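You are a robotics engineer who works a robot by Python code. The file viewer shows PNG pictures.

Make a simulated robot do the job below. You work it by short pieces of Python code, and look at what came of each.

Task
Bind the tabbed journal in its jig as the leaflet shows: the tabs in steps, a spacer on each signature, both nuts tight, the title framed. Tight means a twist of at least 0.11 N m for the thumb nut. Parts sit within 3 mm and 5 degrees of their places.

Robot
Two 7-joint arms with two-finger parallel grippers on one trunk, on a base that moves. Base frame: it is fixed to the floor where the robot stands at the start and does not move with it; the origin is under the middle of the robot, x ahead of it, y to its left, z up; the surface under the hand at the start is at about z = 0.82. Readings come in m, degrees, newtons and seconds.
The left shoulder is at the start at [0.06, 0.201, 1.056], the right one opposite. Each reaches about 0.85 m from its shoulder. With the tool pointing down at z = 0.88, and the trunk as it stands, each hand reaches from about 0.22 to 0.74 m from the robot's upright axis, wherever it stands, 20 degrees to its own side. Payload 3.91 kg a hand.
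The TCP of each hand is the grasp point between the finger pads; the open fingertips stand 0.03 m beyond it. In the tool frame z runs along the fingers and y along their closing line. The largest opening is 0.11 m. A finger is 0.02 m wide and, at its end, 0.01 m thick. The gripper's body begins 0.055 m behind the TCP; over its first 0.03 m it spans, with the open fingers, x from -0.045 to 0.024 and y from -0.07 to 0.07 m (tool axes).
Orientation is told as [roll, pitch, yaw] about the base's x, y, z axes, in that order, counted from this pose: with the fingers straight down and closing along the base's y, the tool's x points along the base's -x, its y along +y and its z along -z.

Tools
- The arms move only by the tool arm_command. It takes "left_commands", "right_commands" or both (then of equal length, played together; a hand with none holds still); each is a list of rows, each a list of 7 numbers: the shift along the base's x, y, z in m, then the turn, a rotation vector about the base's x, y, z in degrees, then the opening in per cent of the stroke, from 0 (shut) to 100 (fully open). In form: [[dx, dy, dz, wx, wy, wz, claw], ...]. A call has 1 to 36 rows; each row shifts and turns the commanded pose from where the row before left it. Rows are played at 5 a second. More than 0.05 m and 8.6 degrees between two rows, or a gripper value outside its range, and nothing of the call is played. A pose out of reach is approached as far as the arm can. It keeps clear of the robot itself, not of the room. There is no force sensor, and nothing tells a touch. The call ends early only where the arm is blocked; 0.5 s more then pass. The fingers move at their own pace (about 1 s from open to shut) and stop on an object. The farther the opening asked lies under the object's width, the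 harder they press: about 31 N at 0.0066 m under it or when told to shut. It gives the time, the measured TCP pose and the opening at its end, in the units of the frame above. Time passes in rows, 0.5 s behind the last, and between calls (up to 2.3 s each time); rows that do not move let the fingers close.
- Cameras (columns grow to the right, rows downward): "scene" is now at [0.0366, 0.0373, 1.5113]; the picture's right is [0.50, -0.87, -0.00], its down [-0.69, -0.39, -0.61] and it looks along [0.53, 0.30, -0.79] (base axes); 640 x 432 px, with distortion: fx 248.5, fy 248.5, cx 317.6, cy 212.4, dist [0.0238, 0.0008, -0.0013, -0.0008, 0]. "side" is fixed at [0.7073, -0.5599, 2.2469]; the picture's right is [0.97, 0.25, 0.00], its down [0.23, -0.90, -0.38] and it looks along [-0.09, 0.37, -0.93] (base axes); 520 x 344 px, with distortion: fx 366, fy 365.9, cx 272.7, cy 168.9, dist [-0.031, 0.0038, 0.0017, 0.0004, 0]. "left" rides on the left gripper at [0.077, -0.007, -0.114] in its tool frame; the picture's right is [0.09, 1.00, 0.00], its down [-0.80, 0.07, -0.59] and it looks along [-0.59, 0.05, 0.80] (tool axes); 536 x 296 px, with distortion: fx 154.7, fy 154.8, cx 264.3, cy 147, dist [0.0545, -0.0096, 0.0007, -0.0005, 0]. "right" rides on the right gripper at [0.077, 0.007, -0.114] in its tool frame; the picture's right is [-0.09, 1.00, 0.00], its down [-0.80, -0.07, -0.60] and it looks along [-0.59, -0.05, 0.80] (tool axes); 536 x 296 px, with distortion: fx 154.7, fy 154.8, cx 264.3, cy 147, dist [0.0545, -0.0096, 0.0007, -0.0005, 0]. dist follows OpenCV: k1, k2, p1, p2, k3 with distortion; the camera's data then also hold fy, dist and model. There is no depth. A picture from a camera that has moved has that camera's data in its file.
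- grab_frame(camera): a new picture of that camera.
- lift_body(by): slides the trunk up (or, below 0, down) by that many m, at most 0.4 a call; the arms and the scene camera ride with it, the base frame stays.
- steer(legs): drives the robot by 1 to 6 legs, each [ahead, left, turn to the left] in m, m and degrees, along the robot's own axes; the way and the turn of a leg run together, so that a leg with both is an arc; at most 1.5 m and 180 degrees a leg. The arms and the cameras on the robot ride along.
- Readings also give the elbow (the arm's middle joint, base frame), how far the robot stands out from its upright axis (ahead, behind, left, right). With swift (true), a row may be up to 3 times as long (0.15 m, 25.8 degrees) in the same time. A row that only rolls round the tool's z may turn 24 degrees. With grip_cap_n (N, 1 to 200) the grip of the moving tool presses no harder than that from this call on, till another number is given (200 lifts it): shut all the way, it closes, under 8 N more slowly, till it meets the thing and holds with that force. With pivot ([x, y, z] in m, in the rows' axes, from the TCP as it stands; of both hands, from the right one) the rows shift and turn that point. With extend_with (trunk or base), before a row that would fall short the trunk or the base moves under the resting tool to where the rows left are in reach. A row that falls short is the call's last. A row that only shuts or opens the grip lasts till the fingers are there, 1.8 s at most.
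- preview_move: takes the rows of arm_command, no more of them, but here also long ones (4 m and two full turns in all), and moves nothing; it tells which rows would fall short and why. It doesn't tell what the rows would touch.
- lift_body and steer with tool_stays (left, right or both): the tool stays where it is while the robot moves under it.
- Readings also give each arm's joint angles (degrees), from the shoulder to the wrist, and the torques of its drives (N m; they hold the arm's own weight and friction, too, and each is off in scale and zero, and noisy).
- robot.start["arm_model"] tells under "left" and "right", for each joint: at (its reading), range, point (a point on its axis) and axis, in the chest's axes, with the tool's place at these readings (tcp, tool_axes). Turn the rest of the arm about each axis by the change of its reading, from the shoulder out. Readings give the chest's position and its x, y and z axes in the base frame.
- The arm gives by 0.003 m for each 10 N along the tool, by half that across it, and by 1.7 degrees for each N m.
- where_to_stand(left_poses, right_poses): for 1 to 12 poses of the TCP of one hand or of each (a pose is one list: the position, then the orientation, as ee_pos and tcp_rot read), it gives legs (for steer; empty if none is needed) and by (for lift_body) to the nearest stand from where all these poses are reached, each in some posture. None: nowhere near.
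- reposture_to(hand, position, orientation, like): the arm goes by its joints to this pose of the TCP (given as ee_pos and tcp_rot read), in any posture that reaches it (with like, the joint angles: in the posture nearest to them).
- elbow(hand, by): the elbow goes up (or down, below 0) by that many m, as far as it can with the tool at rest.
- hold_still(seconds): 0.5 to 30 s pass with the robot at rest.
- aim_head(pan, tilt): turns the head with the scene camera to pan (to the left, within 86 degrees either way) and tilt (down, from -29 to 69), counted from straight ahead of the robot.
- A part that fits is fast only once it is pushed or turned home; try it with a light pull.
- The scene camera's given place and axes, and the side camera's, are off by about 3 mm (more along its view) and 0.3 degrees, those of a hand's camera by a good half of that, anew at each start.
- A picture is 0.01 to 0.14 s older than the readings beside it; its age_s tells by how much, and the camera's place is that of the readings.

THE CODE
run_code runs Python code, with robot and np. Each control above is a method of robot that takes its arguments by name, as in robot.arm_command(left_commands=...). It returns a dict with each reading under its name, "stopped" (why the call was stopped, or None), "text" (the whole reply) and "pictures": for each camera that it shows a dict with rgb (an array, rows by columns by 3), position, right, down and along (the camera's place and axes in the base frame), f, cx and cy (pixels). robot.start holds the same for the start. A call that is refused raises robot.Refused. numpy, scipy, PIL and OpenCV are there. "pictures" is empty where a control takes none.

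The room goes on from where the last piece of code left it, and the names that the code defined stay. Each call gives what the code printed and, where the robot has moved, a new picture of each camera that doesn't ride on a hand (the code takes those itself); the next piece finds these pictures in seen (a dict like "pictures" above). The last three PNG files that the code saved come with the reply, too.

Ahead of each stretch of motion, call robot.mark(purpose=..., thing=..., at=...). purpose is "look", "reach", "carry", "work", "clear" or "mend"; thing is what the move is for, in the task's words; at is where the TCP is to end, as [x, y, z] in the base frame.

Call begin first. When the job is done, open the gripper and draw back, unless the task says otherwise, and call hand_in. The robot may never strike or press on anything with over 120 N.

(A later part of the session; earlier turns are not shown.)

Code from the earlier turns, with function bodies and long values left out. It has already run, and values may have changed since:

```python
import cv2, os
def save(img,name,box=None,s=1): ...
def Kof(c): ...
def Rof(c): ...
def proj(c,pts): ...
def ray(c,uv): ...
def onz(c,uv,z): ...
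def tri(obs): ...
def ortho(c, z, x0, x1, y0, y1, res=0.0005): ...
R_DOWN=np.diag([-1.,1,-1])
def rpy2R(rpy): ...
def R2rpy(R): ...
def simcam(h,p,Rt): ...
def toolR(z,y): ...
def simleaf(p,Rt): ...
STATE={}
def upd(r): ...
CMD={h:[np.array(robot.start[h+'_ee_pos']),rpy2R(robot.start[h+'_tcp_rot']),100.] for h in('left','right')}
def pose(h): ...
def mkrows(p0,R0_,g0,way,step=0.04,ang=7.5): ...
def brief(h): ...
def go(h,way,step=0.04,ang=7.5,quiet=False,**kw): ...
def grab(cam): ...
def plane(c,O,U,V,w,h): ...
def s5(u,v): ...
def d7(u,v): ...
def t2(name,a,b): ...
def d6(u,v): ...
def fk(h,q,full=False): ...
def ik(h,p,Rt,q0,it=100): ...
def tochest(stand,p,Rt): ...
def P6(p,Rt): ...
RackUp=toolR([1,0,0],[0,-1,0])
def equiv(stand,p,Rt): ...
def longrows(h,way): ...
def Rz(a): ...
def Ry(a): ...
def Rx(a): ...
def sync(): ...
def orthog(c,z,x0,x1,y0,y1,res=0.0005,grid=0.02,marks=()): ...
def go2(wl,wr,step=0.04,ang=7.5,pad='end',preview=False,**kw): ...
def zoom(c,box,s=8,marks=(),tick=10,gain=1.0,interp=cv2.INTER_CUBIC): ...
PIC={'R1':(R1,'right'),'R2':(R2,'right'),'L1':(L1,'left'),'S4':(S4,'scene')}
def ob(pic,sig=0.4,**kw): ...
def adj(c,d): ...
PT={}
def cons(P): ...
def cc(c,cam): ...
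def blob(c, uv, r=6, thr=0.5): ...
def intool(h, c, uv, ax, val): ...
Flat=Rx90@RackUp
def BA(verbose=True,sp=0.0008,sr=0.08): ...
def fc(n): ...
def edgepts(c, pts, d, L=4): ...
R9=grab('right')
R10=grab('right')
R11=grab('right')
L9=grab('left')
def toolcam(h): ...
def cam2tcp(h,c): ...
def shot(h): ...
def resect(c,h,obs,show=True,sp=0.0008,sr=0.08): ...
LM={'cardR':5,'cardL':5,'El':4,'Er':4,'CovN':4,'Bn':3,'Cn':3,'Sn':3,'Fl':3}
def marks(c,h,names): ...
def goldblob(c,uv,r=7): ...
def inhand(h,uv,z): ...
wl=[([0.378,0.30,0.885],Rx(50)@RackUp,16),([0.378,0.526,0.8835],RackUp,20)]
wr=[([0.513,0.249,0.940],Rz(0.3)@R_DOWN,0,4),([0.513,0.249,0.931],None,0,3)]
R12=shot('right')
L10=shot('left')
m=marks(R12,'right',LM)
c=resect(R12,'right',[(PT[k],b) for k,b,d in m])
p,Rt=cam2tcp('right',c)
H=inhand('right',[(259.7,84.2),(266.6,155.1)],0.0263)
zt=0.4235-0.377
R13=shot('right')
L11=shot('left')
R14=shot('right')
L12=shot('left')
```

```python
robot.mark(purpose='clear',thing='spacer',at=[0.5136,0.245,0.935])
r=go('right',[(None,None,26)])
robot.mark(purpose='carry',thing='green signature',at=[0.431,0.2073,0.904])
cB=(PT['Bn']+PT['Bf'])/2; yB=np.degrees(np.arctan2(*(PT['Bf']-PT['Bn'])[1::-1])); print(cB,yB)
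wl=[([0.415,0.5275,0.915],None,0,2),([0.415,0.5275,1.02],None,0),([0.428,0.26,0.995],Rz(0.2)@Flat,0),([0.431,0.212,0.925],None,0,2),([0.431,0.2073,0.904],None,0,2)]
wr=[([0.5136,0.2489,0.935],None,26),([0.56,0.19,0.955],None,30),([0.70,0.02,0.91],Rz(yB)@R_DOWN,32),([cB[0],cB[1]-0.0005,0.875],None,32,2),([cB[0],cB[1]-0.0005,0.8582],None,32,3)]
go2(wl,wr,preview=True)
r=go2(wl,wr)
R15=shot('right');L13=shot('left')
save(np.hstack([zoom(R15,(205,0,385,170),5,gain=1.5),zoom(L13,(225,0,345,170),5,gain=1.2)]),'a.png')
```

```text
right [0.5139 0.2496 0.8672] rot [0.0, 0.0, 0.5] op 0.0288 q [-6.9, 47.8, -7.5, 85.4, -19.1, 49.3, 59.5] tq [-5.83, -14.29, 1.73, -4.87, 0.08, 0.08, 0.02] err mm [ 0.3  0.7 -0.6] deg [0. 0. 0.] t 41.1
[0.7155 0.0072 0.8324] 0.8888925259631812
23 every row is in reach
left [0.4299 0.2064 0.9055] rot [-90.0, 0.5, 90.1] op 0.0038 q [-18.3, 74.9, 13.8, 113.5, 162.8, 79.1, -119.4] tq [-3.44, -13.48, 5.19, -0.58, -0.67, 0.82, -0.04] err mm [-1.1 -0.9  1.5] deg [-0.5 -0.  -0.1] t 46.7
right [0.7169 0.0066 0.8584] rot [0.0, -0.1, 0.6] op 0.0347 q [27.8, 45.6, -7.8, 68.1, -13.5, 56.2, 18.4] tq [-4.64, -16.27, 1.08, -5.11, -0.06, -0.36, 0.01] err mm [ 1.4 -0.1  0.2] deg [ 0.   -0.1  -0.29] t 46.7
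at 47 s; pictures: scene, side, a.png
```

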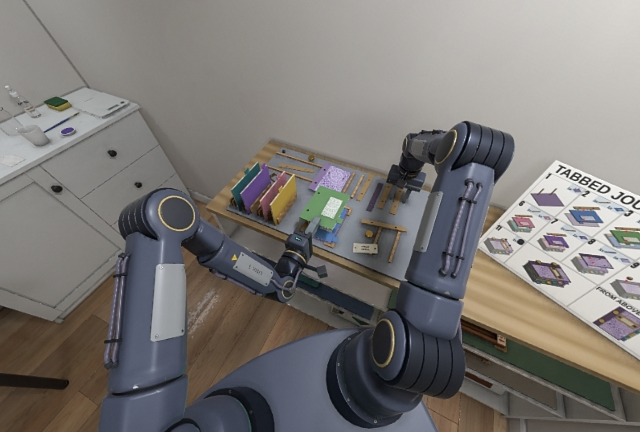

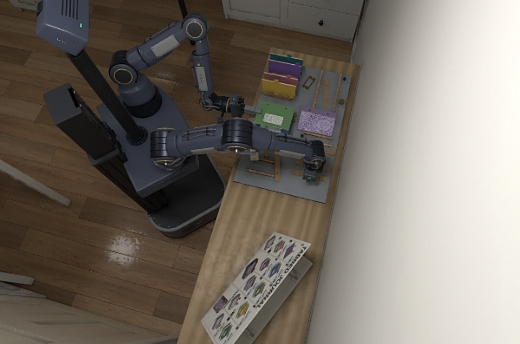

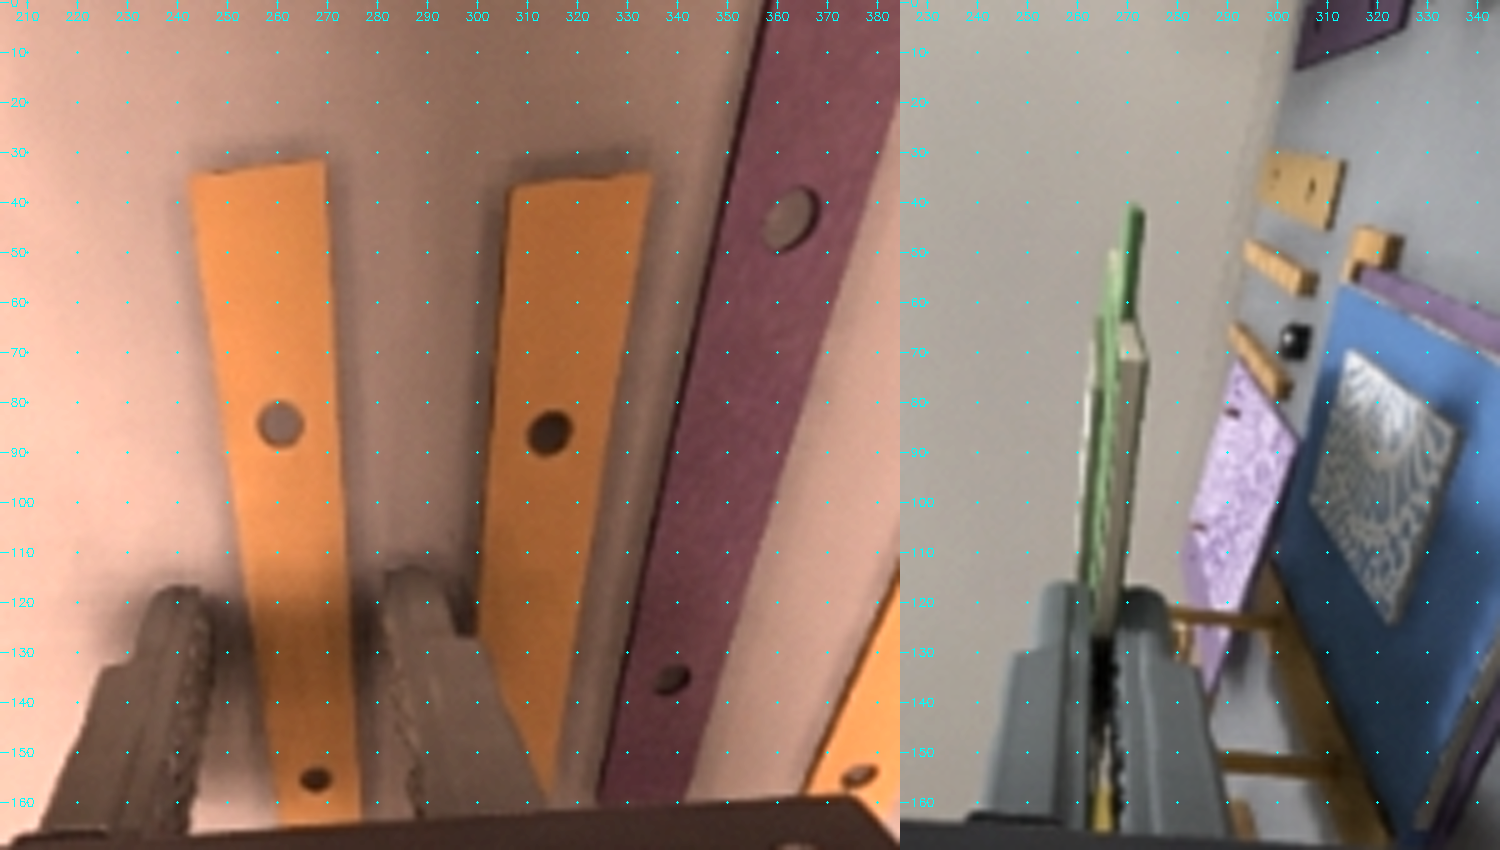

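```python
PIC['R15']=(R15,'right')
ob('R15',0.25,Bn=blob(R15,(260.6,84.4),7)[0],Bf=blob(R15,(267.7,155.4),5)[0],Cn=blob(R15,(314.5,86.2),7)[0],Sn=blob(R15,(362.8,43.2),9)[0],Sf=blob(R15,(338.8,135.4),5)[0],Df=(376.5,154.5))
robot.mark(purpose='reach',thing='spacer',at=[float(cB[0]),float(cB[1]),0.858])
r=go('right',[(None,None,0)])
R16=shot('right')
assert STATE['right_opening']>0.016
robot.mark(purpose='carry',thing='spacer',at=[0.55,0.215,0.965])
r=go('right',[([cB[0],cB[1],0.88],None,0,2),([0.68,0.05,0.965],R_DOWN,0),([0.55,0.215,0.965],None,0,6)])
R17=shot('right')
POST=np.array([[0.4733,0.2493],[0.5533,0.2491]])
def sheetcheck(R,show=True,lm=None):
    m=marks(R,'right',lm or LM); c=resect(R,'right',[(PT[k],b) for k,b,d in m]); print([k for k,_,_ in m])
    zt=(CMD['left'][0][2]+pose('left')[0][2])/2+0.0025
    pred=proj(c,np.c_[POST,[zt,zt]])
    hs=[]
    for uv,rr in zip(pred,(8,5)):
        # darkest spot near the prediction
        g=cv2.GaussianBlur(R['rgb'].astype(np.float32),(0,0),1.5); u0,v0=int(uv[0]),int(uv[1]); w=g[v0-6:v0+7,u0-6:u0+7]
        d=np.linalg.norm(w-np.median(w.reshape(-1,3),0),axis=2); j,i=np.unravel_index(d.argmax(),d.shape)
        hs.append(blob(R,(u0-6+i,v0-6+j),rr,0.35))
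    H=onz(c,[h[0] for h in hs],zt); print('holes px',hs,'\nholes',H,np.linalg.norm(H[0]-H[1]),'\nposts-holes mm',((POST-H[:,:2])*1000).round(2))
    save(zoom(R,(255,0,325,130),9,marks=list(pred)+[h[0] for h in hs]+list(proj(c,[[*POST[0],0.89]])),gain=1.5),'a.png')
    return c,H
c,H=sheetcheck(R17)
```

```text
right [0.7171 0.007  0.8584] rot [0.0, -0.1, 0.6] op 0.0189 q [27.8, 45.6, -7.8, 68.0, -13.5, 56.2, 18.5] tq [-4.86, -15.61, 1.12, -4.02, 0.05, -0.16, 0.07] err mm [1.6 0.3 0.2] deg [ 0.   -0.1  -0.29] t 47.5
right [0.5508 0.2167 0.964 ] rot [-0.1, 0.1, 0.2] op 0.0189 q [-4.5, 37.4, -6.1, 81.4, -18.6, 62.4, 53.6] tq [-5.05, -13.99, 2.25, -6.05, 0.1, 0.12, -0.03] err mm [ 0.8  1.7 -1. ] deg [-0.1  0.1  0.2] t 50.2
resect 9 [-0.2 -1.2  0.3] [-0.01  0.05  0.02] res [0.1 0.1 0.3 0.  0.1 0.9 0.3 0.3 0.2]
['cardR', 'cardL', 'El', 'Er', 'CovN', 'Bn', 'Cn', 'Sn', 'Fl']
holes px [(array([295.6671,  27.7247]), np.float64(10.566741906578747)), (array([292.8713, 115.5623]), np.float64(6.868813484544771))] 
holes [[0.4752 0.2492 0.9072]
 [0.5557 0.2493 0.9072]] 0.08053120910468085 
posts-holes mm [[-1.89  0.06]
 [-2.42 -0.21]]
at 50 s; pictures: scene, side, a.png
```

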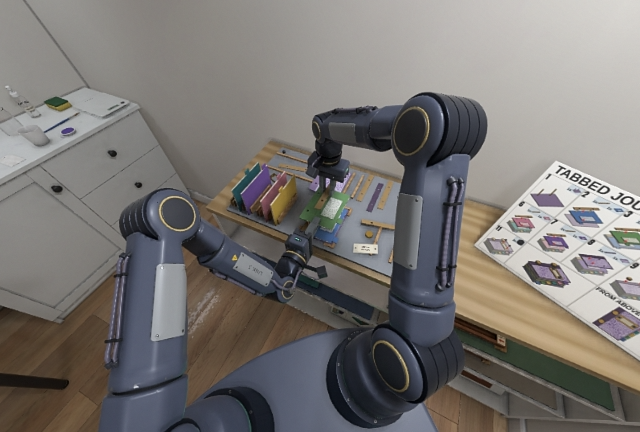

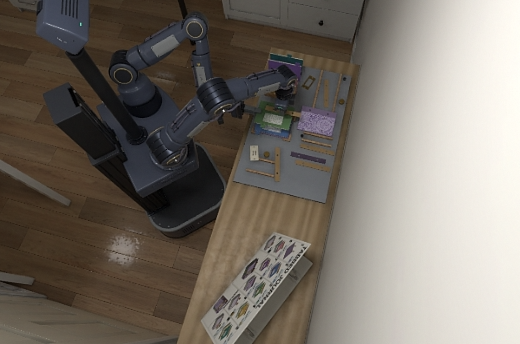

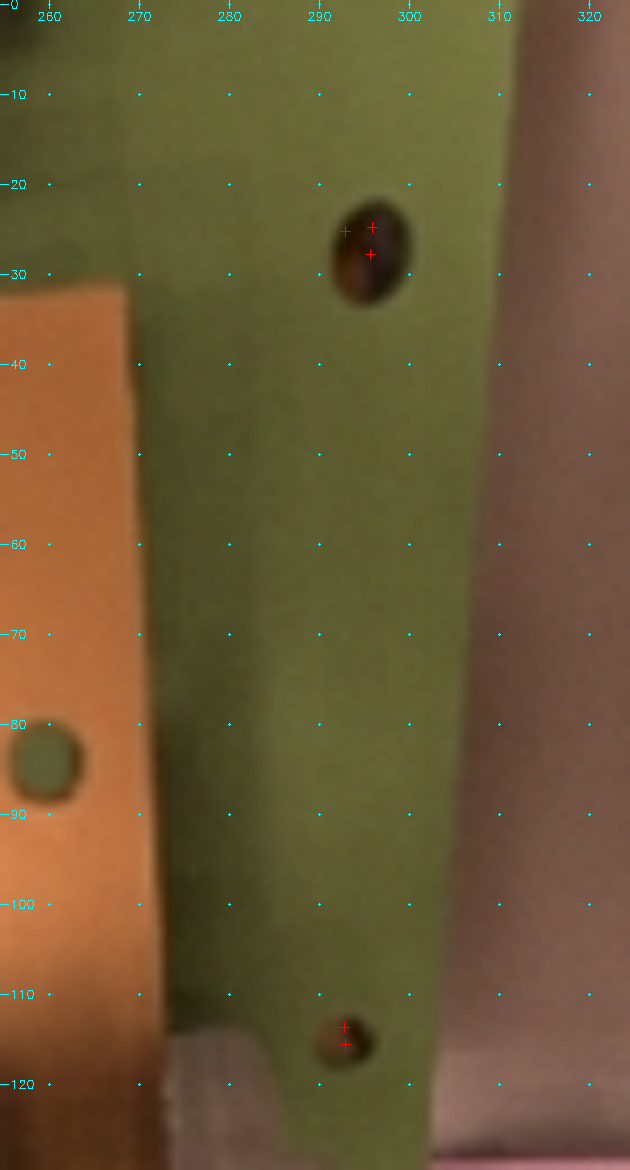

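```python
del LM['Bn']
robot.mark(purpose='carry',thing='green signature',at=[0.429,0.2073,0.854])
r=go('left',[([0.4288,0.2072,0.901],None,0,2),([0.4288,0.2072,0.884],None,0,4)])
R18=shot('right');L14=shot('left')
zt=0.8875
save(np.hstack([zoom(R18,(255,0,325,130),8,marks=proj(c,np.c_[POST,[zt,zt]]),gain=1.5),zoom(L14,(240,40,320,170),8,gain=1.3)]),'a.png')
```

```text
left [0.428  0.2082 0.8883] rot [-90.8, 0.1, 90.2] op 0.0042 q [-17.9, 78.7, 12.2, 111.6, 160.6, 81.9, -119.4] tq [-3.32, -10.05, 2.55, 0.36, 0.2, -0.31, 0.12] err mm [-0.8  1.   4.3] deg [-0.1 -0.8  0. ] t 51.8
at 52 s; pictures: scene, side, a.png
```

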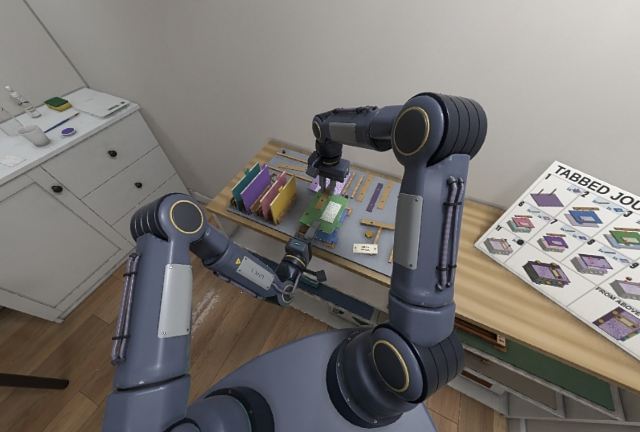

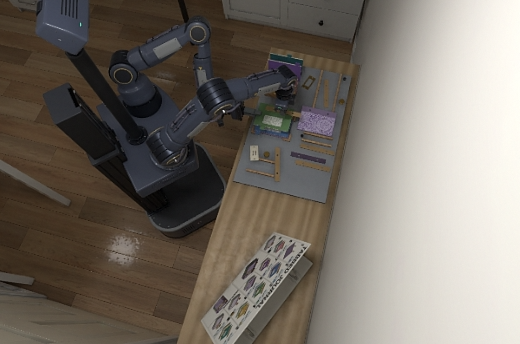

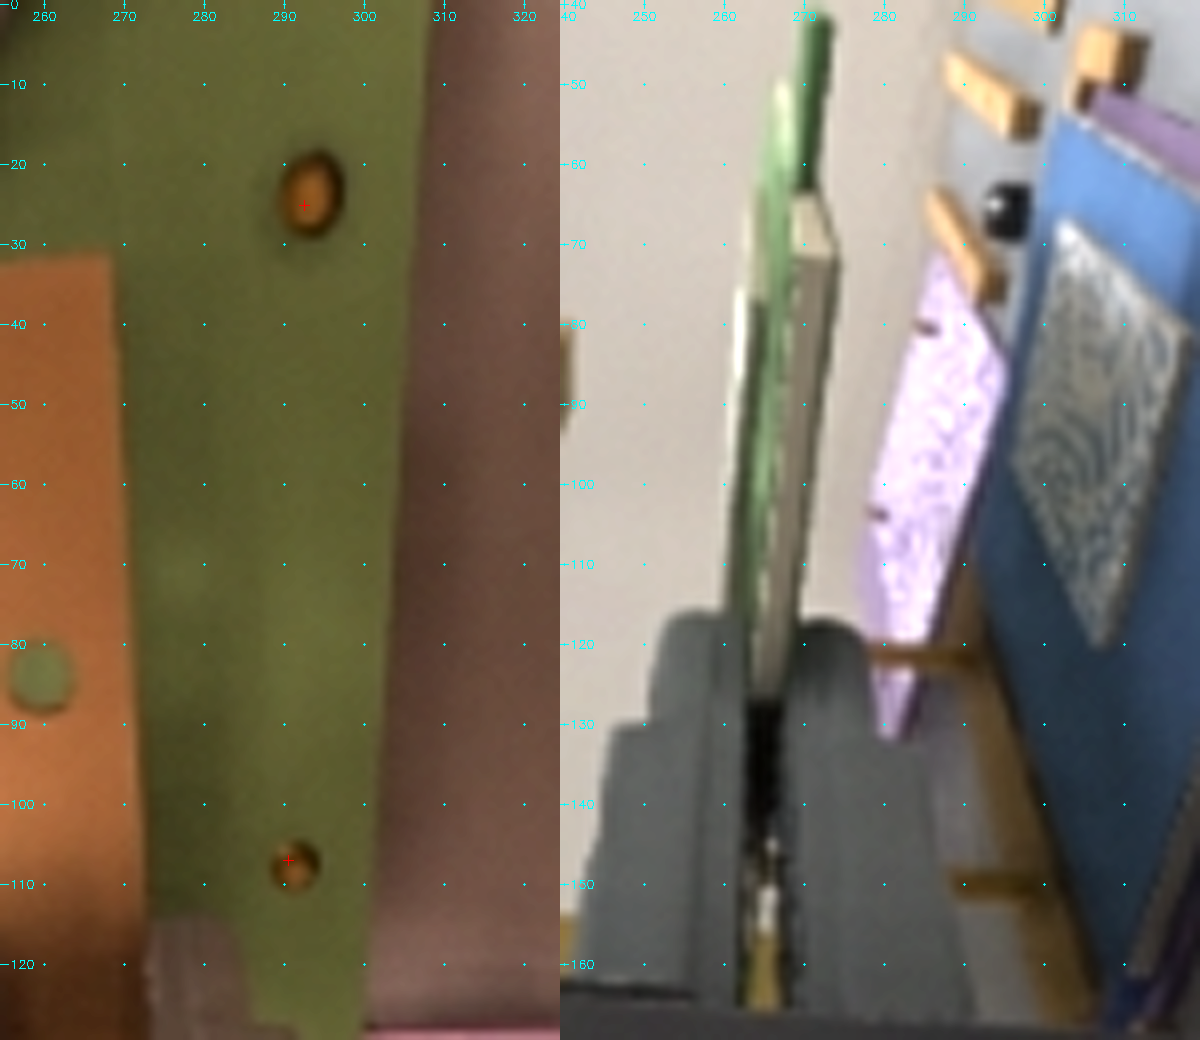

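```python
row1=np.hstack([zoom(X,(284,16,302,34),20,tick=2,gain=g) for X,g in((R18,1.8),(R9,1.6),(R11,1.6),(R10,1.6))])
row2=np.hstack([zoom(X,(282,98,300,116),20,tick=2,gain=g) for X,g in((R18,2.2),(R9,1.6),(R11,1.6),(R10,1.6))])
save(np.vstack([row1,row2]),'a.png')
save(np.hstack([zoom(L9,(228,100,278,140),18,gain=1.3),zoom(R14,(245,75,273,115),18,gain=1.5)]),'b.png')
```

```text
at 52 s; pictures: a.png, b.png
```

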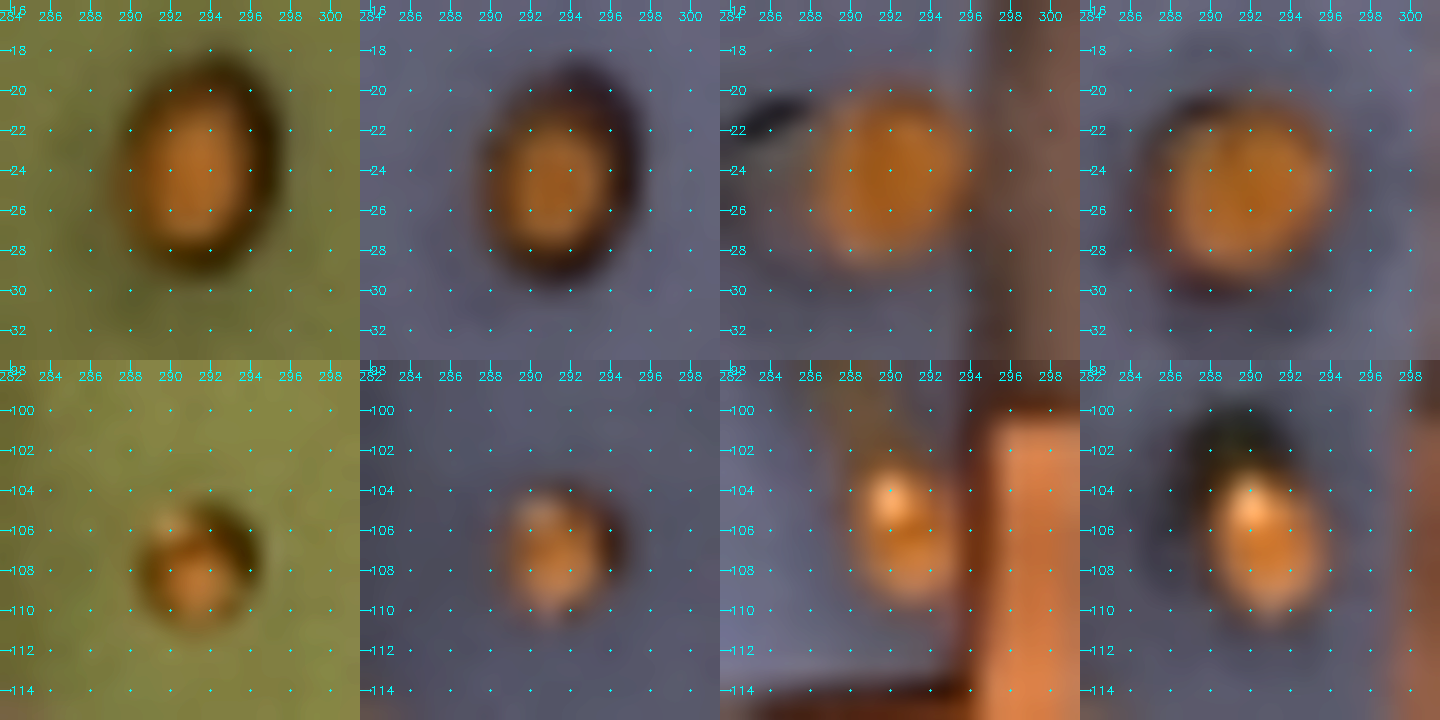

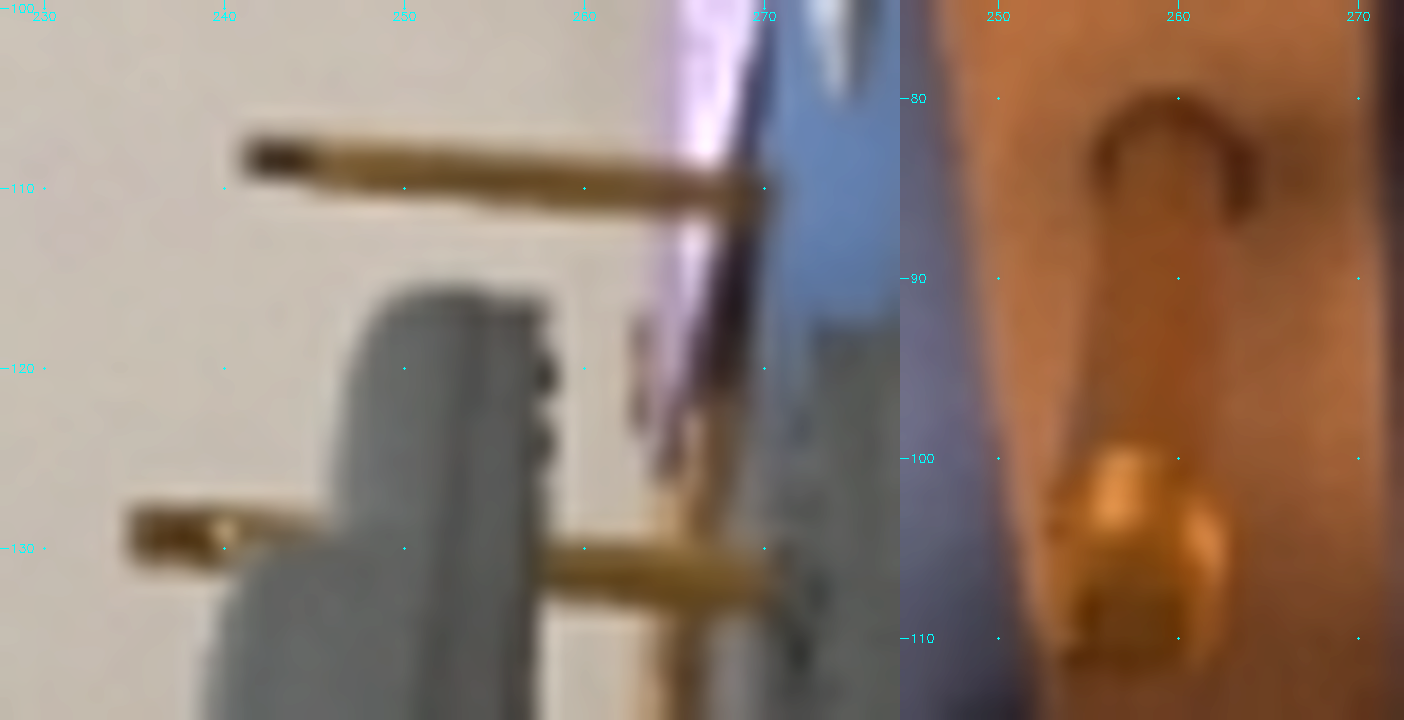

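```python
r=go('left',[([0.4296,0.2062,0.884],None,0,2)])
print(STATE['left_joint torques'][5])
R19=shot('right')
save(np.hstack([zoom(R19,(284,16,302,34),20,tick=2,gain=1.8),zoom(R19,(282,98,300,116),20,tick=2,gain=2.2)]),'a.png')
```

```text
left [0.4282 0.2082 0.888 ] rot [-91.0, -0.1, 90.3] op 0.0042 q [-18.0, 78.8, 12.2, 111.5, 160.6, 82.1, -119.6] tq [-3.81, -9.88, 4.18, 0.0, 0.0, -0.29, 0.12] err mm [-1.4  2.   4. ] deg [ 0.1 -1.   0.1] t 52.4
-0.29
at 52 s; pictures: scene, side, a.png
```

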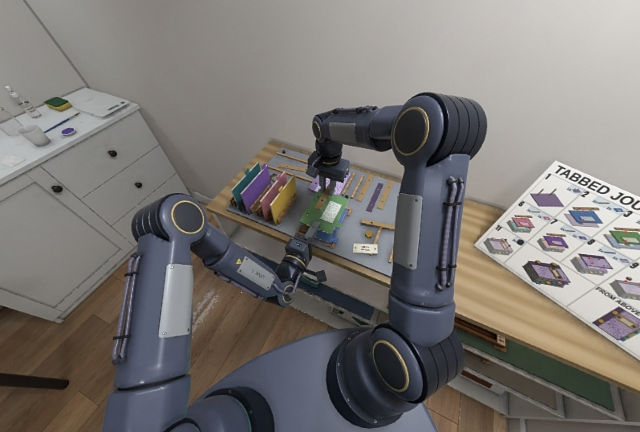

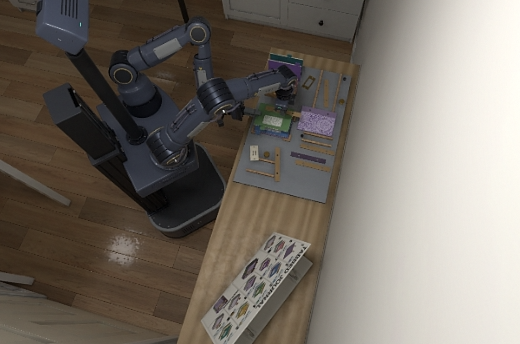

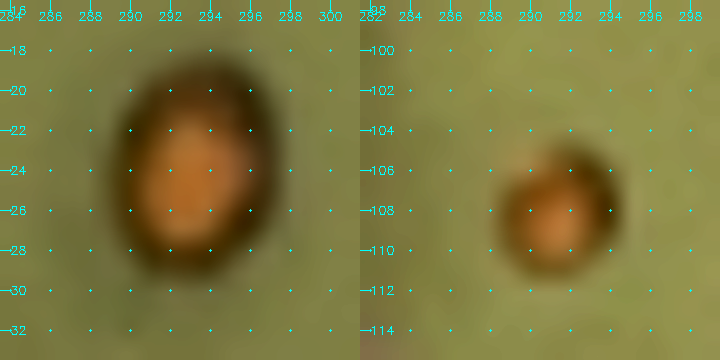

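```python
robot.mark(purpose='mend',thing='green signature',at=[0.4298,0.2065,0.884])
r=go('left',[([0.4298,0.2065,0.892],None,0,2)])
R20=shot('right')
a=np.hstack([zoom(R20,(284,16,302,34),20,tick=2,gain=1.8),zoom(R20,(282,98,300,116),20,tick=2,gain=2.2)])
r=go('left',[([0.4298,0.2065,0.884],None,0,3)])
R21=shot('right')
save(np.vstack([a,np.hstack([zoom(R21,(284,16,302,34),20,tick=2,gain=1.8),zoom(R21,(282,98,300,116),20,tick=2,gain=2.2)])]),'a.png')
```

```text
left [0.429  0.2071 0.892 ] rot [-90.0, 0.4, 90.1] op 0.0039 q [-18.2, 77.4, 12.8, 112.3, 161.6, 80.6, -119.3] tq [-3.86, -13.5, 5.46, -0.34, -0.55, 0.8, -0.06] err mm [-0.8  0.6  0. ] deg [-0.4 -0.  -0.1] t 53.1
left [0.4293 0.2053 0.8867] rot [-90.2, 0.4, 90.1] op 0.0039 q [-18.0, 78.7, 12.3, 111.7, 161.0, 81.3, -119.2] tq [-3.49, -13.15, 5.0, -0.69, -0.68, 0.8, -0.02] err mm [-0.5 -1.2  2.7] deg [-0.4 -0.2 -0.1] t 54.0
at 54 s; pictures: scene, side, a.png
```

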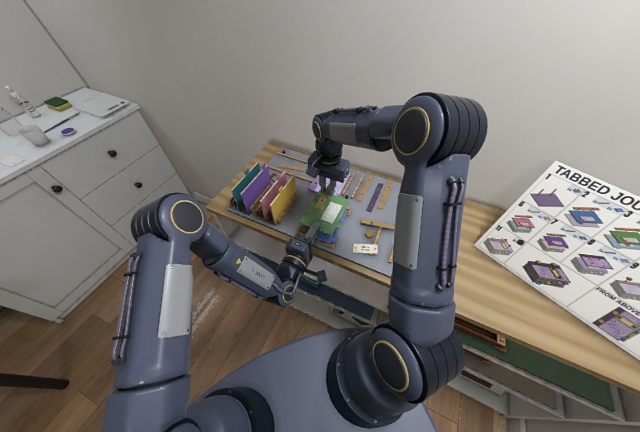

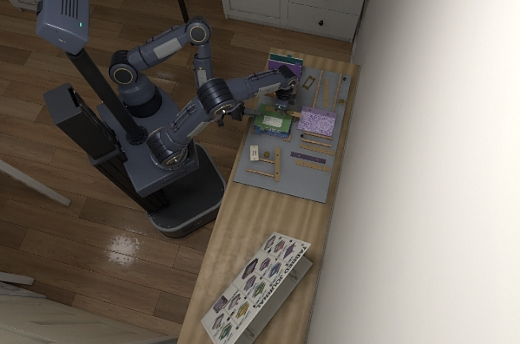

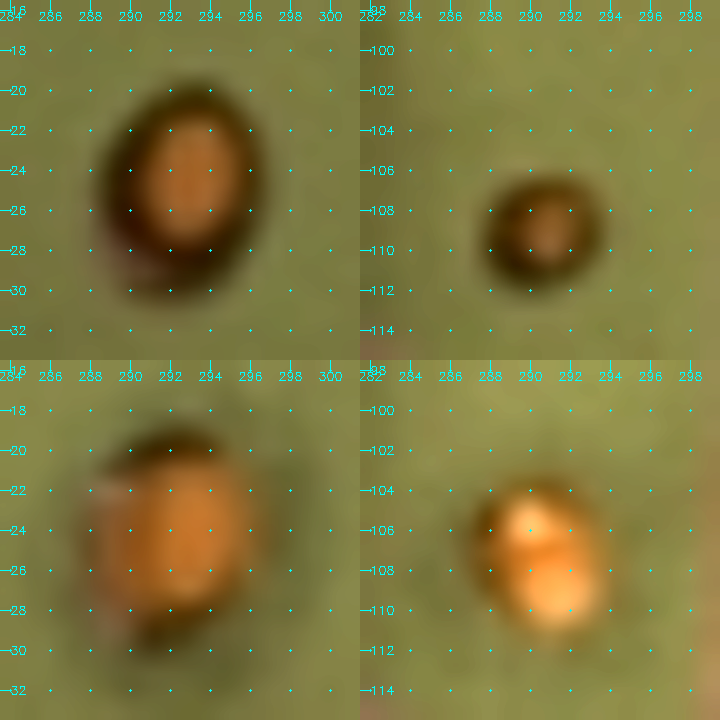

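```python
def laydown(name,z):
    x,y=CMD['left'][0][:2]
    robot.mark(purpose='carry',thing=name+' signature',at=[float(x),float(y),z])
    r=go('left',[([x,y,z],None,0,max(2,int(round((CMD['left'][0][2]-z)/0.007))))])
    if STATE['left_joint torques'][5]<0.3 or STATE['left_ee_pos'][2]-z>0.0042: print('RESISTANCE'); return False
    robot.mark(purpose='clear',thing=name+' signature',at=[0.385,float(y),z+0.002])
    r=go('left',[(None,None,9.5),([0.405,y,z],None,9.5,4),([0.385,y,z+0.002],None,12,1)])
    return True
laydown('green',0.854)
R22=shot('right');L15=shot('left')
save(np.hstack([zoom(R22,(170,0,330,170),5,gain=1.3),zoom(L15,(225,0,345,170),5,gain=1.2)]),'a.png')
def postcheck(R):
    m=marks(R,'right',LM); c=resect(R,'right',[(PT[k],b) for k,b,d in m])
    b=goldblob(R,proj(c,[*POST[0],0.89])[0]); print('near post',b,onz(c,b[0],0.890))
    p,Rt=cam2tcp('right',c); print('tcp',p,R2rpy(Rt),'cmd',CMD['right'][0])
    hn=blob(R,(259.8,84.3),7); hf=blob(R,(266.7,155.3),5); print(hn,hf, inhand('right',[hn[0],hf[0]],0.0263))
    save(np.hstack([zoom(R,(284,16,302,34),16,tick=2,gain=1.8,marks=proj(c,[[*POST[0],0.8952]])),zoom(R,(282,98,300,116),16,tick=2,gain=1.8,marks=proj(c,[[*POST[1],0.8952]])),zoom(R,(251,75,269,93),16,tick=2,gain=1.5,marks=[hn[0]]),zoom(R,(258,146,276,164),16,tick=2,gain=1.5,marks=[hf[0]])]),'b.png')
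    return c
c=postcheck(R22)
print(blob(R16,(259.8,84.3),7),blob(R16,(266.7,155.3),5))
```

```text
left [0.4285 0.2073 0.8563] rot [-90.2, 0.4, 90.1] op 0.0039 q [-17.4, 83.6, 10.6, 108.5, 158.8, 83.2, -118.6] tq [-3.98, -13.56, 5.42, -0.24, -0.5, 0.82, -0.06] err mm [-1.3  0.8  2.3] deg [-0.4 -0.2 -0.1] t 55.3
left [0.3822 0.2059 0.8577] rot [-90.1, 0.3, 90.1] op 0.0131 q [-15.8, 83.1, 8.8, 116.6, 156.7, 90.4, -120.4] tq [-3.49, -12.28, 4.62, 0.68, -0.51, 0.76, -0.03] err mm [-2.8 -0.6  1.7] deg [-0.3 -0.1 -0.1] t 57.7
resect 8 [-0.4 -1.4  0.6] [-0.04  0.   -0.03] res [0.1 0.1 0.3 0.1 0.1 0.4 0.2 0.1]
near post (array([292.1929,  24.8818]), np.float64(7.7471993280288265)) [[0.4735 0.2488 0.89  ]]
tcp [0.5505 0.216  0.9619] [-0.0768  0.168   0.2059] cmd [0.55  0.215 0.965]
(array([259.5356,  84.4738]), np.float64(8.663163256519615)) (array([267.255 , 154.7094]), np.float64(3.77534228223184)) [[ 0.0397 -0.0004  0.0263]
 [-0.0396  0.0001  0.0263]]
(array([259.6019,  84.3662]), np.float64(9.310552740701578)) (array([266.586 , 155.5344]), np.float64(5.157185218596699))
at 58 s; pictures: scene, side, a.png, b.png
```

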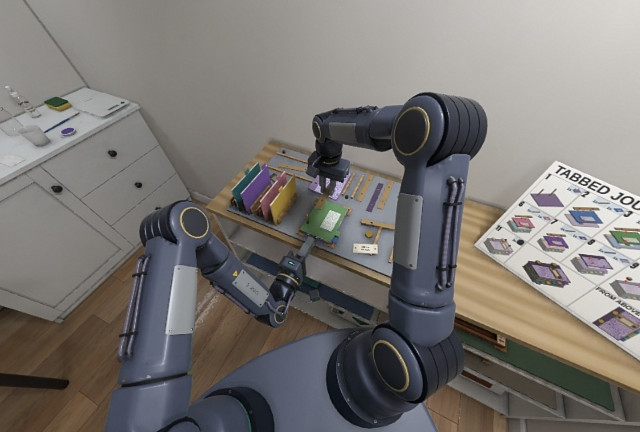

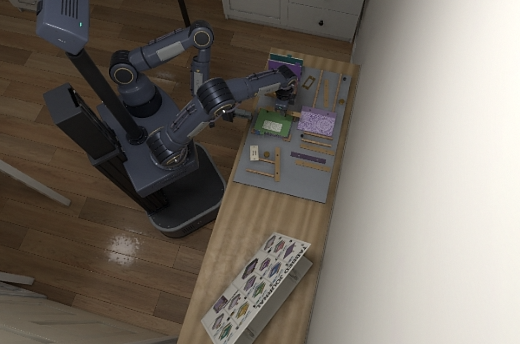

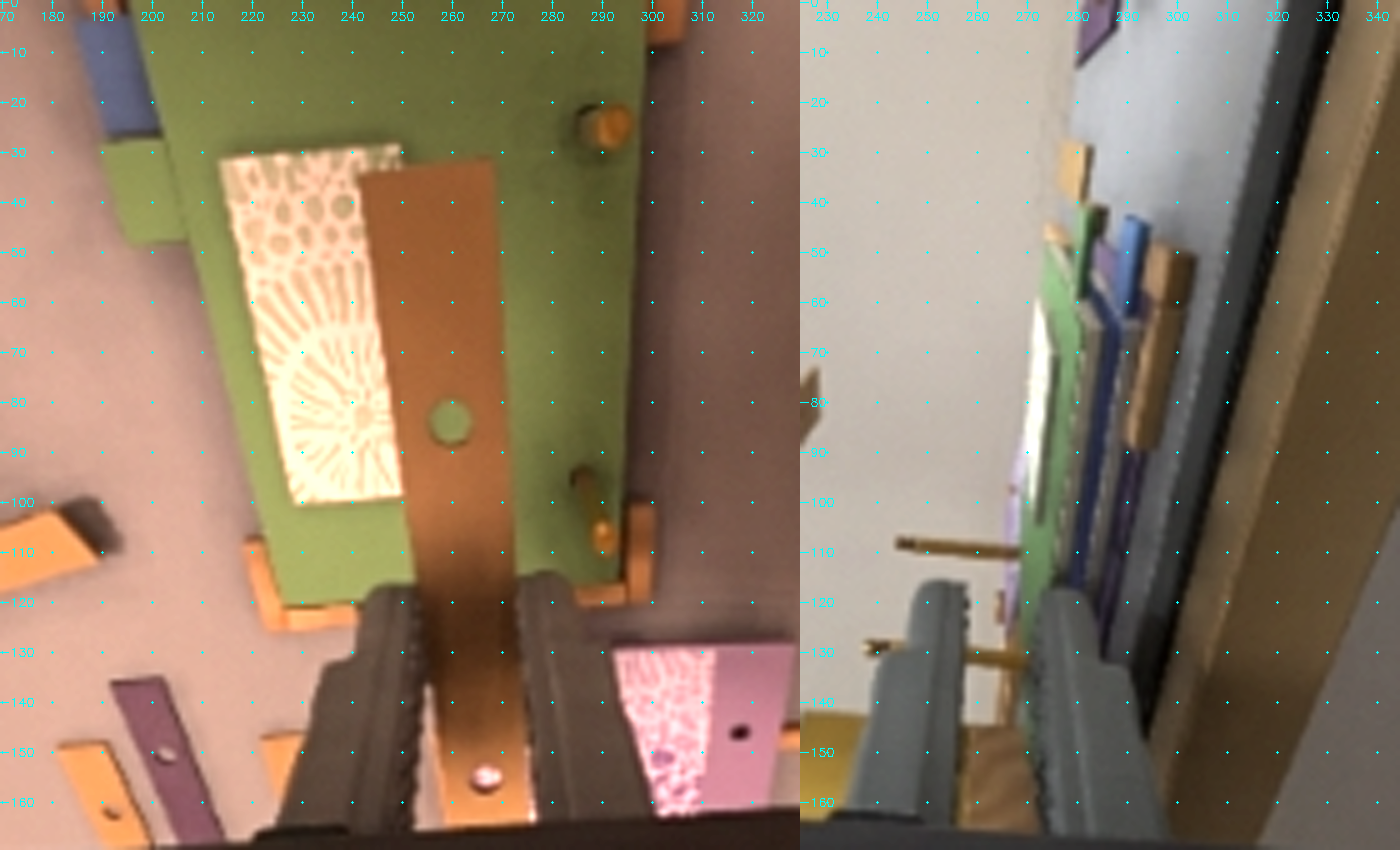

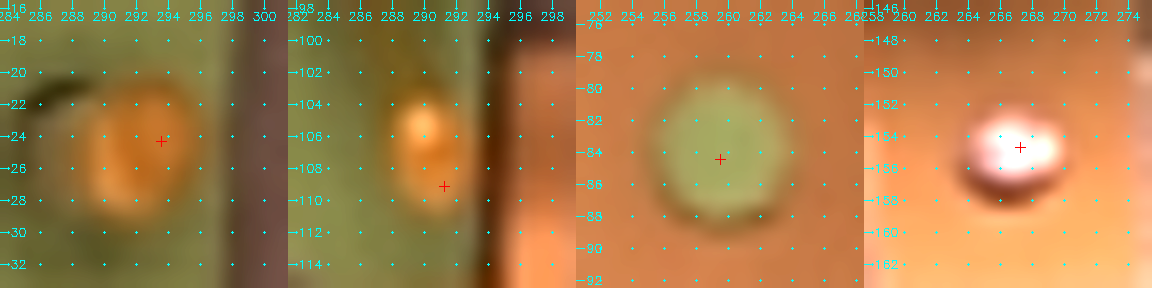

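```python
def spacer_over(xy,yaw,ysig,name):
    robot.mark(purpose='carry',thing='spacer',at=[xy[0],xy[1],0.923])
    wr=[([xy[0],xy[1],0.940],Rz(yaw)@R_DOWN,0,4),([xy[0],xy[1],0.923],None,0,4)]
    if ysig is None: r=go('right',wr)
    else:
        wl=[([0.378,ysig,0.8835],RackUp,20),([0.415,ysig,0.8835],None,20,3)]
        r=go2(wl,wr)
    R=shot('right');L=shot('left')
    save(np.hstack([zoom(R,(251,75,269,93),30,tick=2,gain=1.5),zoom(R,(258,146,276,164),30,tick=2,gain=1.5),zoom(L,(215,35,315,170),4,gain=1.2)]),'a.png')
    return R,L
R23,L16=spacer_over((0.5136,0.2488),0.4,0.349,'yellow')
```

```text
left [0.4132 0.3508 0.8843] rot [77.5, 89.8, -102.3] op 0.0221 q [17.3, 75.8, 27.1, 106.7, 134.6, 56.4, -33.5] tq [-3.99, -12.96, 7.67, 0.63, -0.44, 0.68, -0.07] err mm [-1.8  1.8  0.8] deg [-0.2   0.04  0.2 ] t 61.3
right [0.5143 0.2503 0.9215] rot [-0.1, 0.1, 0.2] op 0.0189 q [-8.5, 42.6, -6.4, 84.4, -19.1, 55.9, 60.0] tq [-5.74, -15.25, 2.04, -5.32, 0.06, 0.04, 0.01] err mm [ 0.7  1.5 -1.5] deg [-0.1  0.1 -0.2] t 61.3
at 61 s; pictures: scene, side, a.png
```

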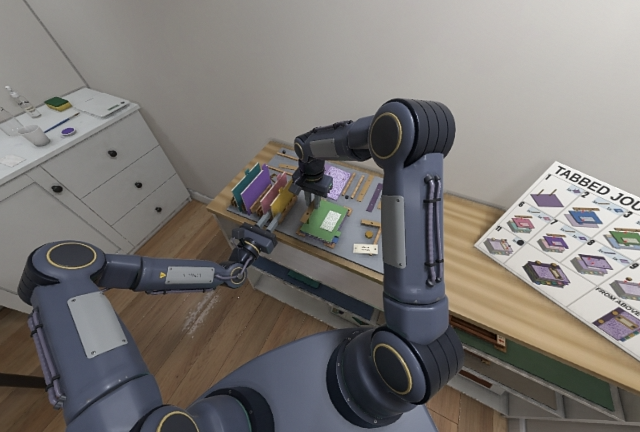

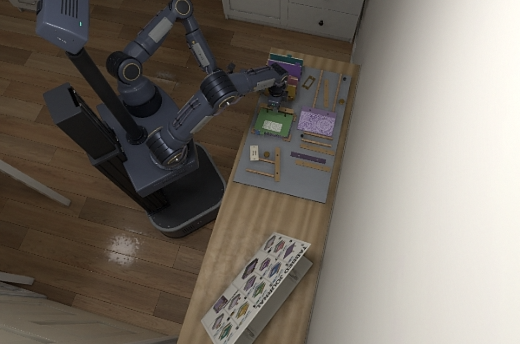

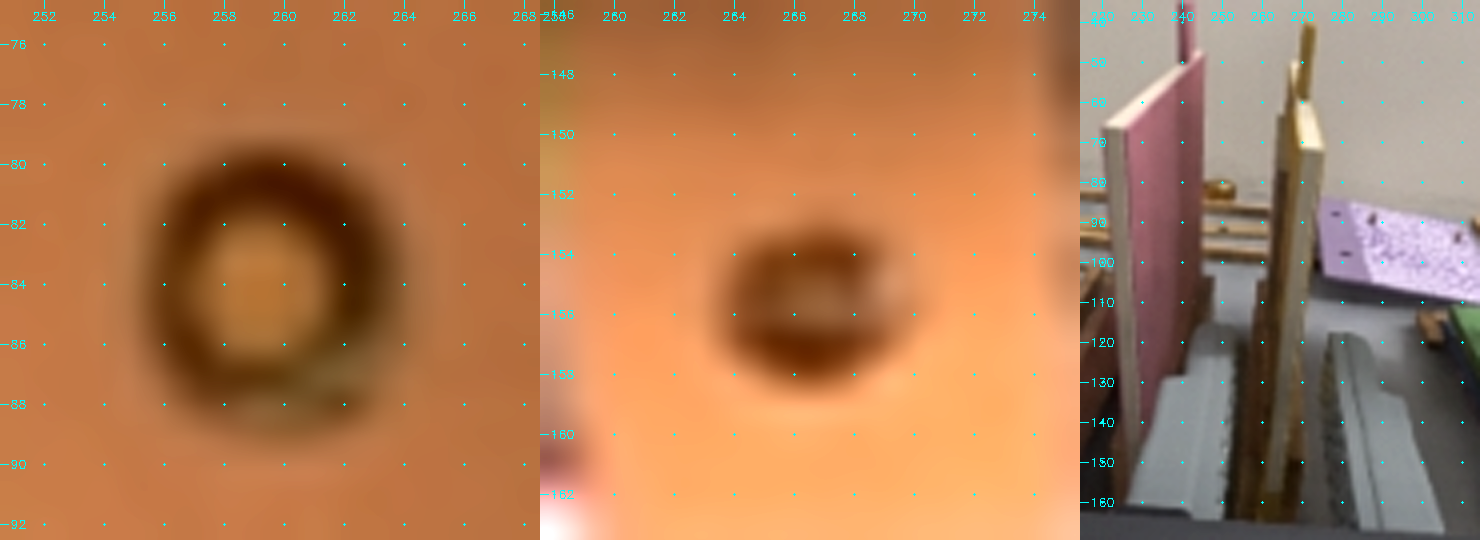

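```python
def spacer_down(z,dxy=(0,0),dyaw=0,dy=0,left=True):
    p=CMD['right'][0]+[dxy[0],dxy[1],0]
    wr=[([p[0],p[1],0.920],Rz(dyaw)@CMD['right'][1],0,1),([p[0],p[1],0.908],None,0,2),([p[0],p[1],z],None,0,max(1,int(round((0.908-z)/0.01))))]
    if left: r=go2([(CMD['left'][0]+[0,dy,0],None,0),(None,None,0,3)],wr)
    else: r=go('right',wr)
    R=shot('right');L=shot('left')
    save(np.hstack([zoom(R,(225,10,315,170),6,gain=1.5),zoom(L,(225,10,315,170),6,gain=1.2)]),'a.png')
    return R,L
R24,L17=spacer_down(0.8758,dy=-0.0005)
BA(False)
print({k:PT[k] for k in('Cn','Cf','Dn','Df','Sn','Sf')})
c=fc('R2')
print('rail',onz(c,[(400,142),(405.5,142),(451,36)],0.837),onz(c,[(396.7,139.5)],0.829))
```

```text
left [0.414  0.3492 0.886 ] rot [72.1, 89.6, -107.8] op 0.0039 q [17.2, 75.8, 27.2, 106.8, 134.8, 56.4, -33.6] tq [-4.04, -12.13, 7.64, -0.06, -0.57, 0.79, -0.06] err mm [-1.   0.7  2.5] deg [-0.38  0.12  0.1 ] t 62.9
right [0.5131 0.249  0.8752] rot [-0.1, 0.1, 0.2] op 0.0189 q [-7.0, 47.2, -7.3, 85.8, -19.5, 49.5, 60.3] tq [-6.44, -14.39, 1.54, -4.85, 0.01, 0.11, 0.07] err mm [-0.5  0.2 -0.6] deg [-0.1  0.1 -0.2] t 62.9
{'Cn': array([0.6809, 0.053 , 0.8324]), 'Cf': array([0.7609, 0.0527, 0.8324]), 'Dn': array([0.6837, 0.1323, 0.8324]), 'Df': array([0.7637, 0.1316, 0.8324]), 'Sn': array([0.6542, 0.0844, 0.8314]), 'Sf': array([0.7344, 0.085 , 0.8314])}
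rail [[0.7774 0.1562 0.837 ]
 [0.7781 0.164  0.837 ]
 [0.6492 0.1495 0.837 ]] [[0.7784 0.1573 0.829 ]]
at 63 s; pictures: scene, side, a.png
```

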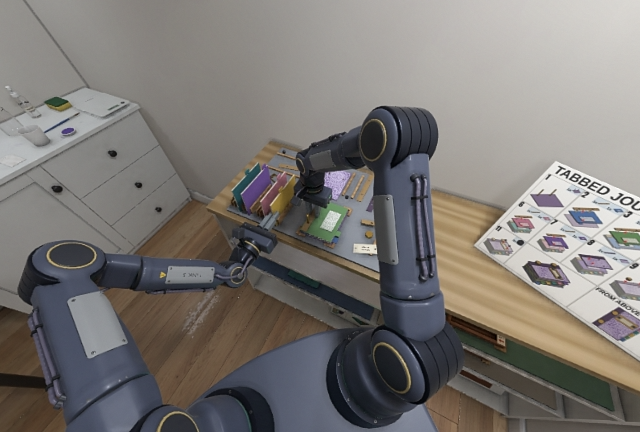

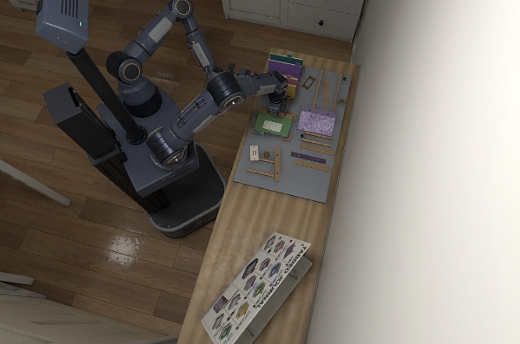

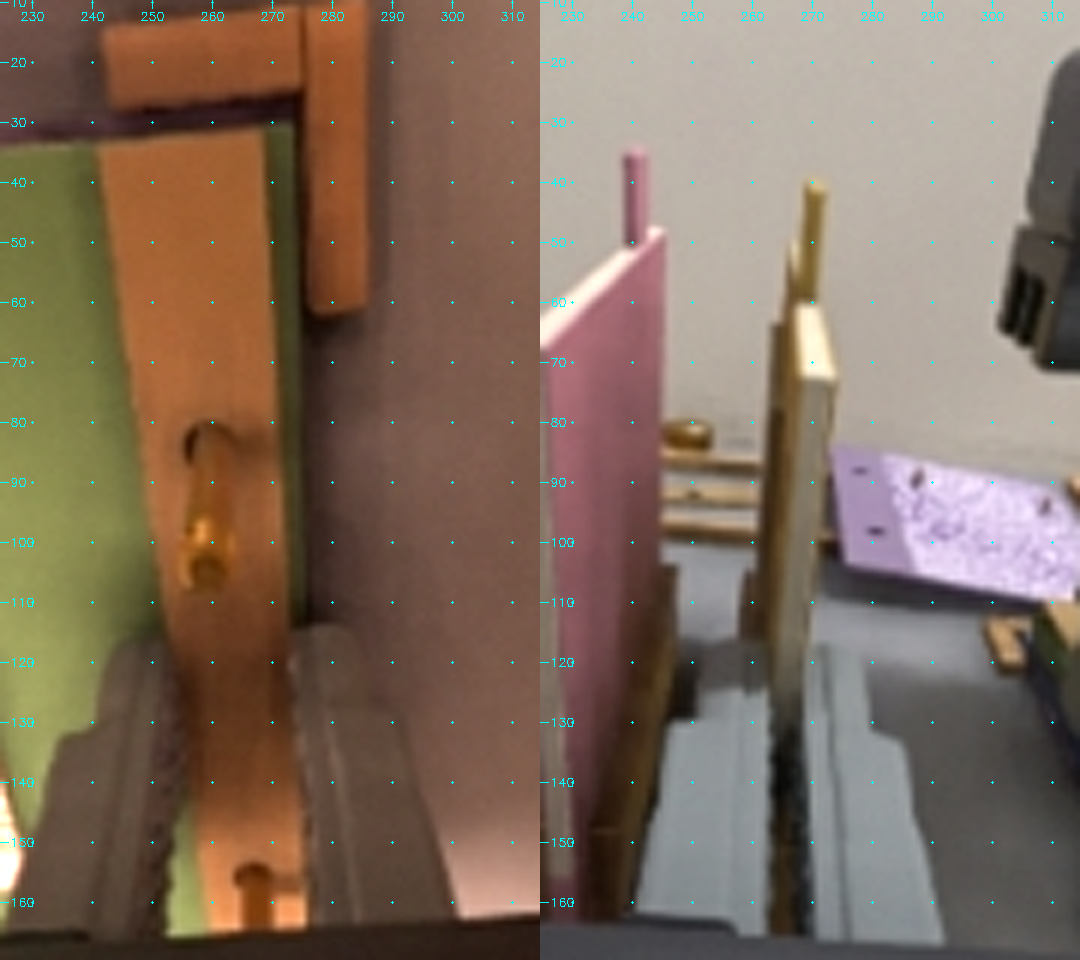

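```python
def next_pair(name,xy,zl,sp,yaw,op,zr=0.872,Rr=None):
    robot.mark(purpose='clear',thing='spacer',at=[0.5136,0.249,0.935])
    go('right',[(None,None,26)])
    robot.mark(purpose='carry',thing=name+' signature',at=[xy[0],xy[1],0.904])
    pl=CMD['left'][0]; pr=CMD['right'][0]
    wl=[([pl[0],pl[1],0.915],None,0,2),([pl[0],pl[1],zl],None,0,2),([0.428,0.26,min(zl,0.995)],Rz(0.2)@Flat,0),([xy[0],xy[1]+0.004,0.925],None,0,2),([xy[0],xy[1],0.904],None,0,3)]
    wr=[([pr[0],pr[1],0.935],None,26),([0.56,0.19,0.955],None,op),([sp[0]-0.012,sp[1]+0.005,0.91],Rz(yaw)@R_DOWN if Rr is None else Rr,op,4),([sp[0],sp[1],zr],None,op,3)]
    r=go2(wl,wr)
    return shot('right'),shot('left')
cD=(PT['Dn']+PT['Df'])/2
R25,L18=next_pair('yellow',(0.4298,0.2060),0.96,(cD[0]-0.001,cD[1]-0.003),-0.4,27)
def fingers(c,h,z,op=None):
    # where the fingertips will land on the height z, going straight down
    p,Rt=cam2tcp(h,c); op=op or STATE[h+'_opening']; out=[]
    for sg in(1,-1):
        for x,y in((0.008,op/2),(-0.008,op/2),(0.008,op/2+0.01),(-0.008,op/2+0.01)):
            q=p+Rt@[x,sg*y,0.03]; q[2]=z; out.append(q)
    return np.array(out)
m=marks(R25,'right',['Dn','Df','Sn','Sf','Cn','Cf','CovN','CovF']); c=resect(R25,'right',[(PT[k],b) for k,b,d in m]); print([k for k,_,_ in m],cam2tcp('right',c)[0])
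F=fingers(c,'right',0.832); print(F)
save(zoom(R25,(185,0,385,170),6,gain=1.2,marks=proj(c,F)),'a.png')
save(orthog(c,0.837,0.64,0.80,0.06,0.22,0.0002,0.01),'b.png')
```

```text
right [0.5129 0.2493 0.8753] rot [-0.2, 0.0, 0.2] op 0.029 q [-7.1, 47.3, -7.3, 85.7, -19.5, 49.7, 60.4] tq [-5.7, -15.76, 1.82, -4.69, 0.05, -0.01, 0.0] err mm [-0.7  0.5 -0.5] deg [-0.2 -0.  -0.2] t 63.7
left [0.4299 0.2072 0.9056] rot [-90.1, 0.4, 90.0] op 0.0039 q [-18.7, 75.2, 13.1, 113.6, 162.7, 79.8, -119.2] tq [-3.49, -13.3, 5.17, -0.76, -0.59, 0.87, -0.05] err mm [0.1 1.2 1.6] deg [-0.4 -0.1 -0.2] t 69.1
right [0.7227 0.1304 0.8711] rot [0.1, -0.1, -0.4] op 0.029 q [17.5, 55.0, -6.2, 53.3, -15.0, 64.9, 30.5] tq [-6.72, -18.69, 1.25, -6.19, -0.02, 0.08, 0.04] err mm [ 0.   1.4 -0.9] deg [ 0.1 -0.1  0. ] t 69.1
resect 7 [-1.2 -0.5  0.5] [-0.01  0.    0.12] res [0.3 0.2 1.  0.8 0.4 0.2 0.3]
['Dn', 'Df', 'Sn', 'Sf', 'Cn', 'Cf', 'CovF'] [0.7224 0.1294 0.8701]
[[0.7145 0.1439 0.832 ]
 [0.7305 0.1439 0.832 ]
 [0.7145 0.1539 0.832 ]
 [0.7305 0.1539 0.832 ]
 [0.7143 0.1149 0.832 ]
 [0.7303 0.1149 0.832 ]
 [0.7143 0.1049 0.832 ]
 [0.7303 0.1049 0.832 ]]
at 69 s; pictures: scene, side, a.png, b.png
```

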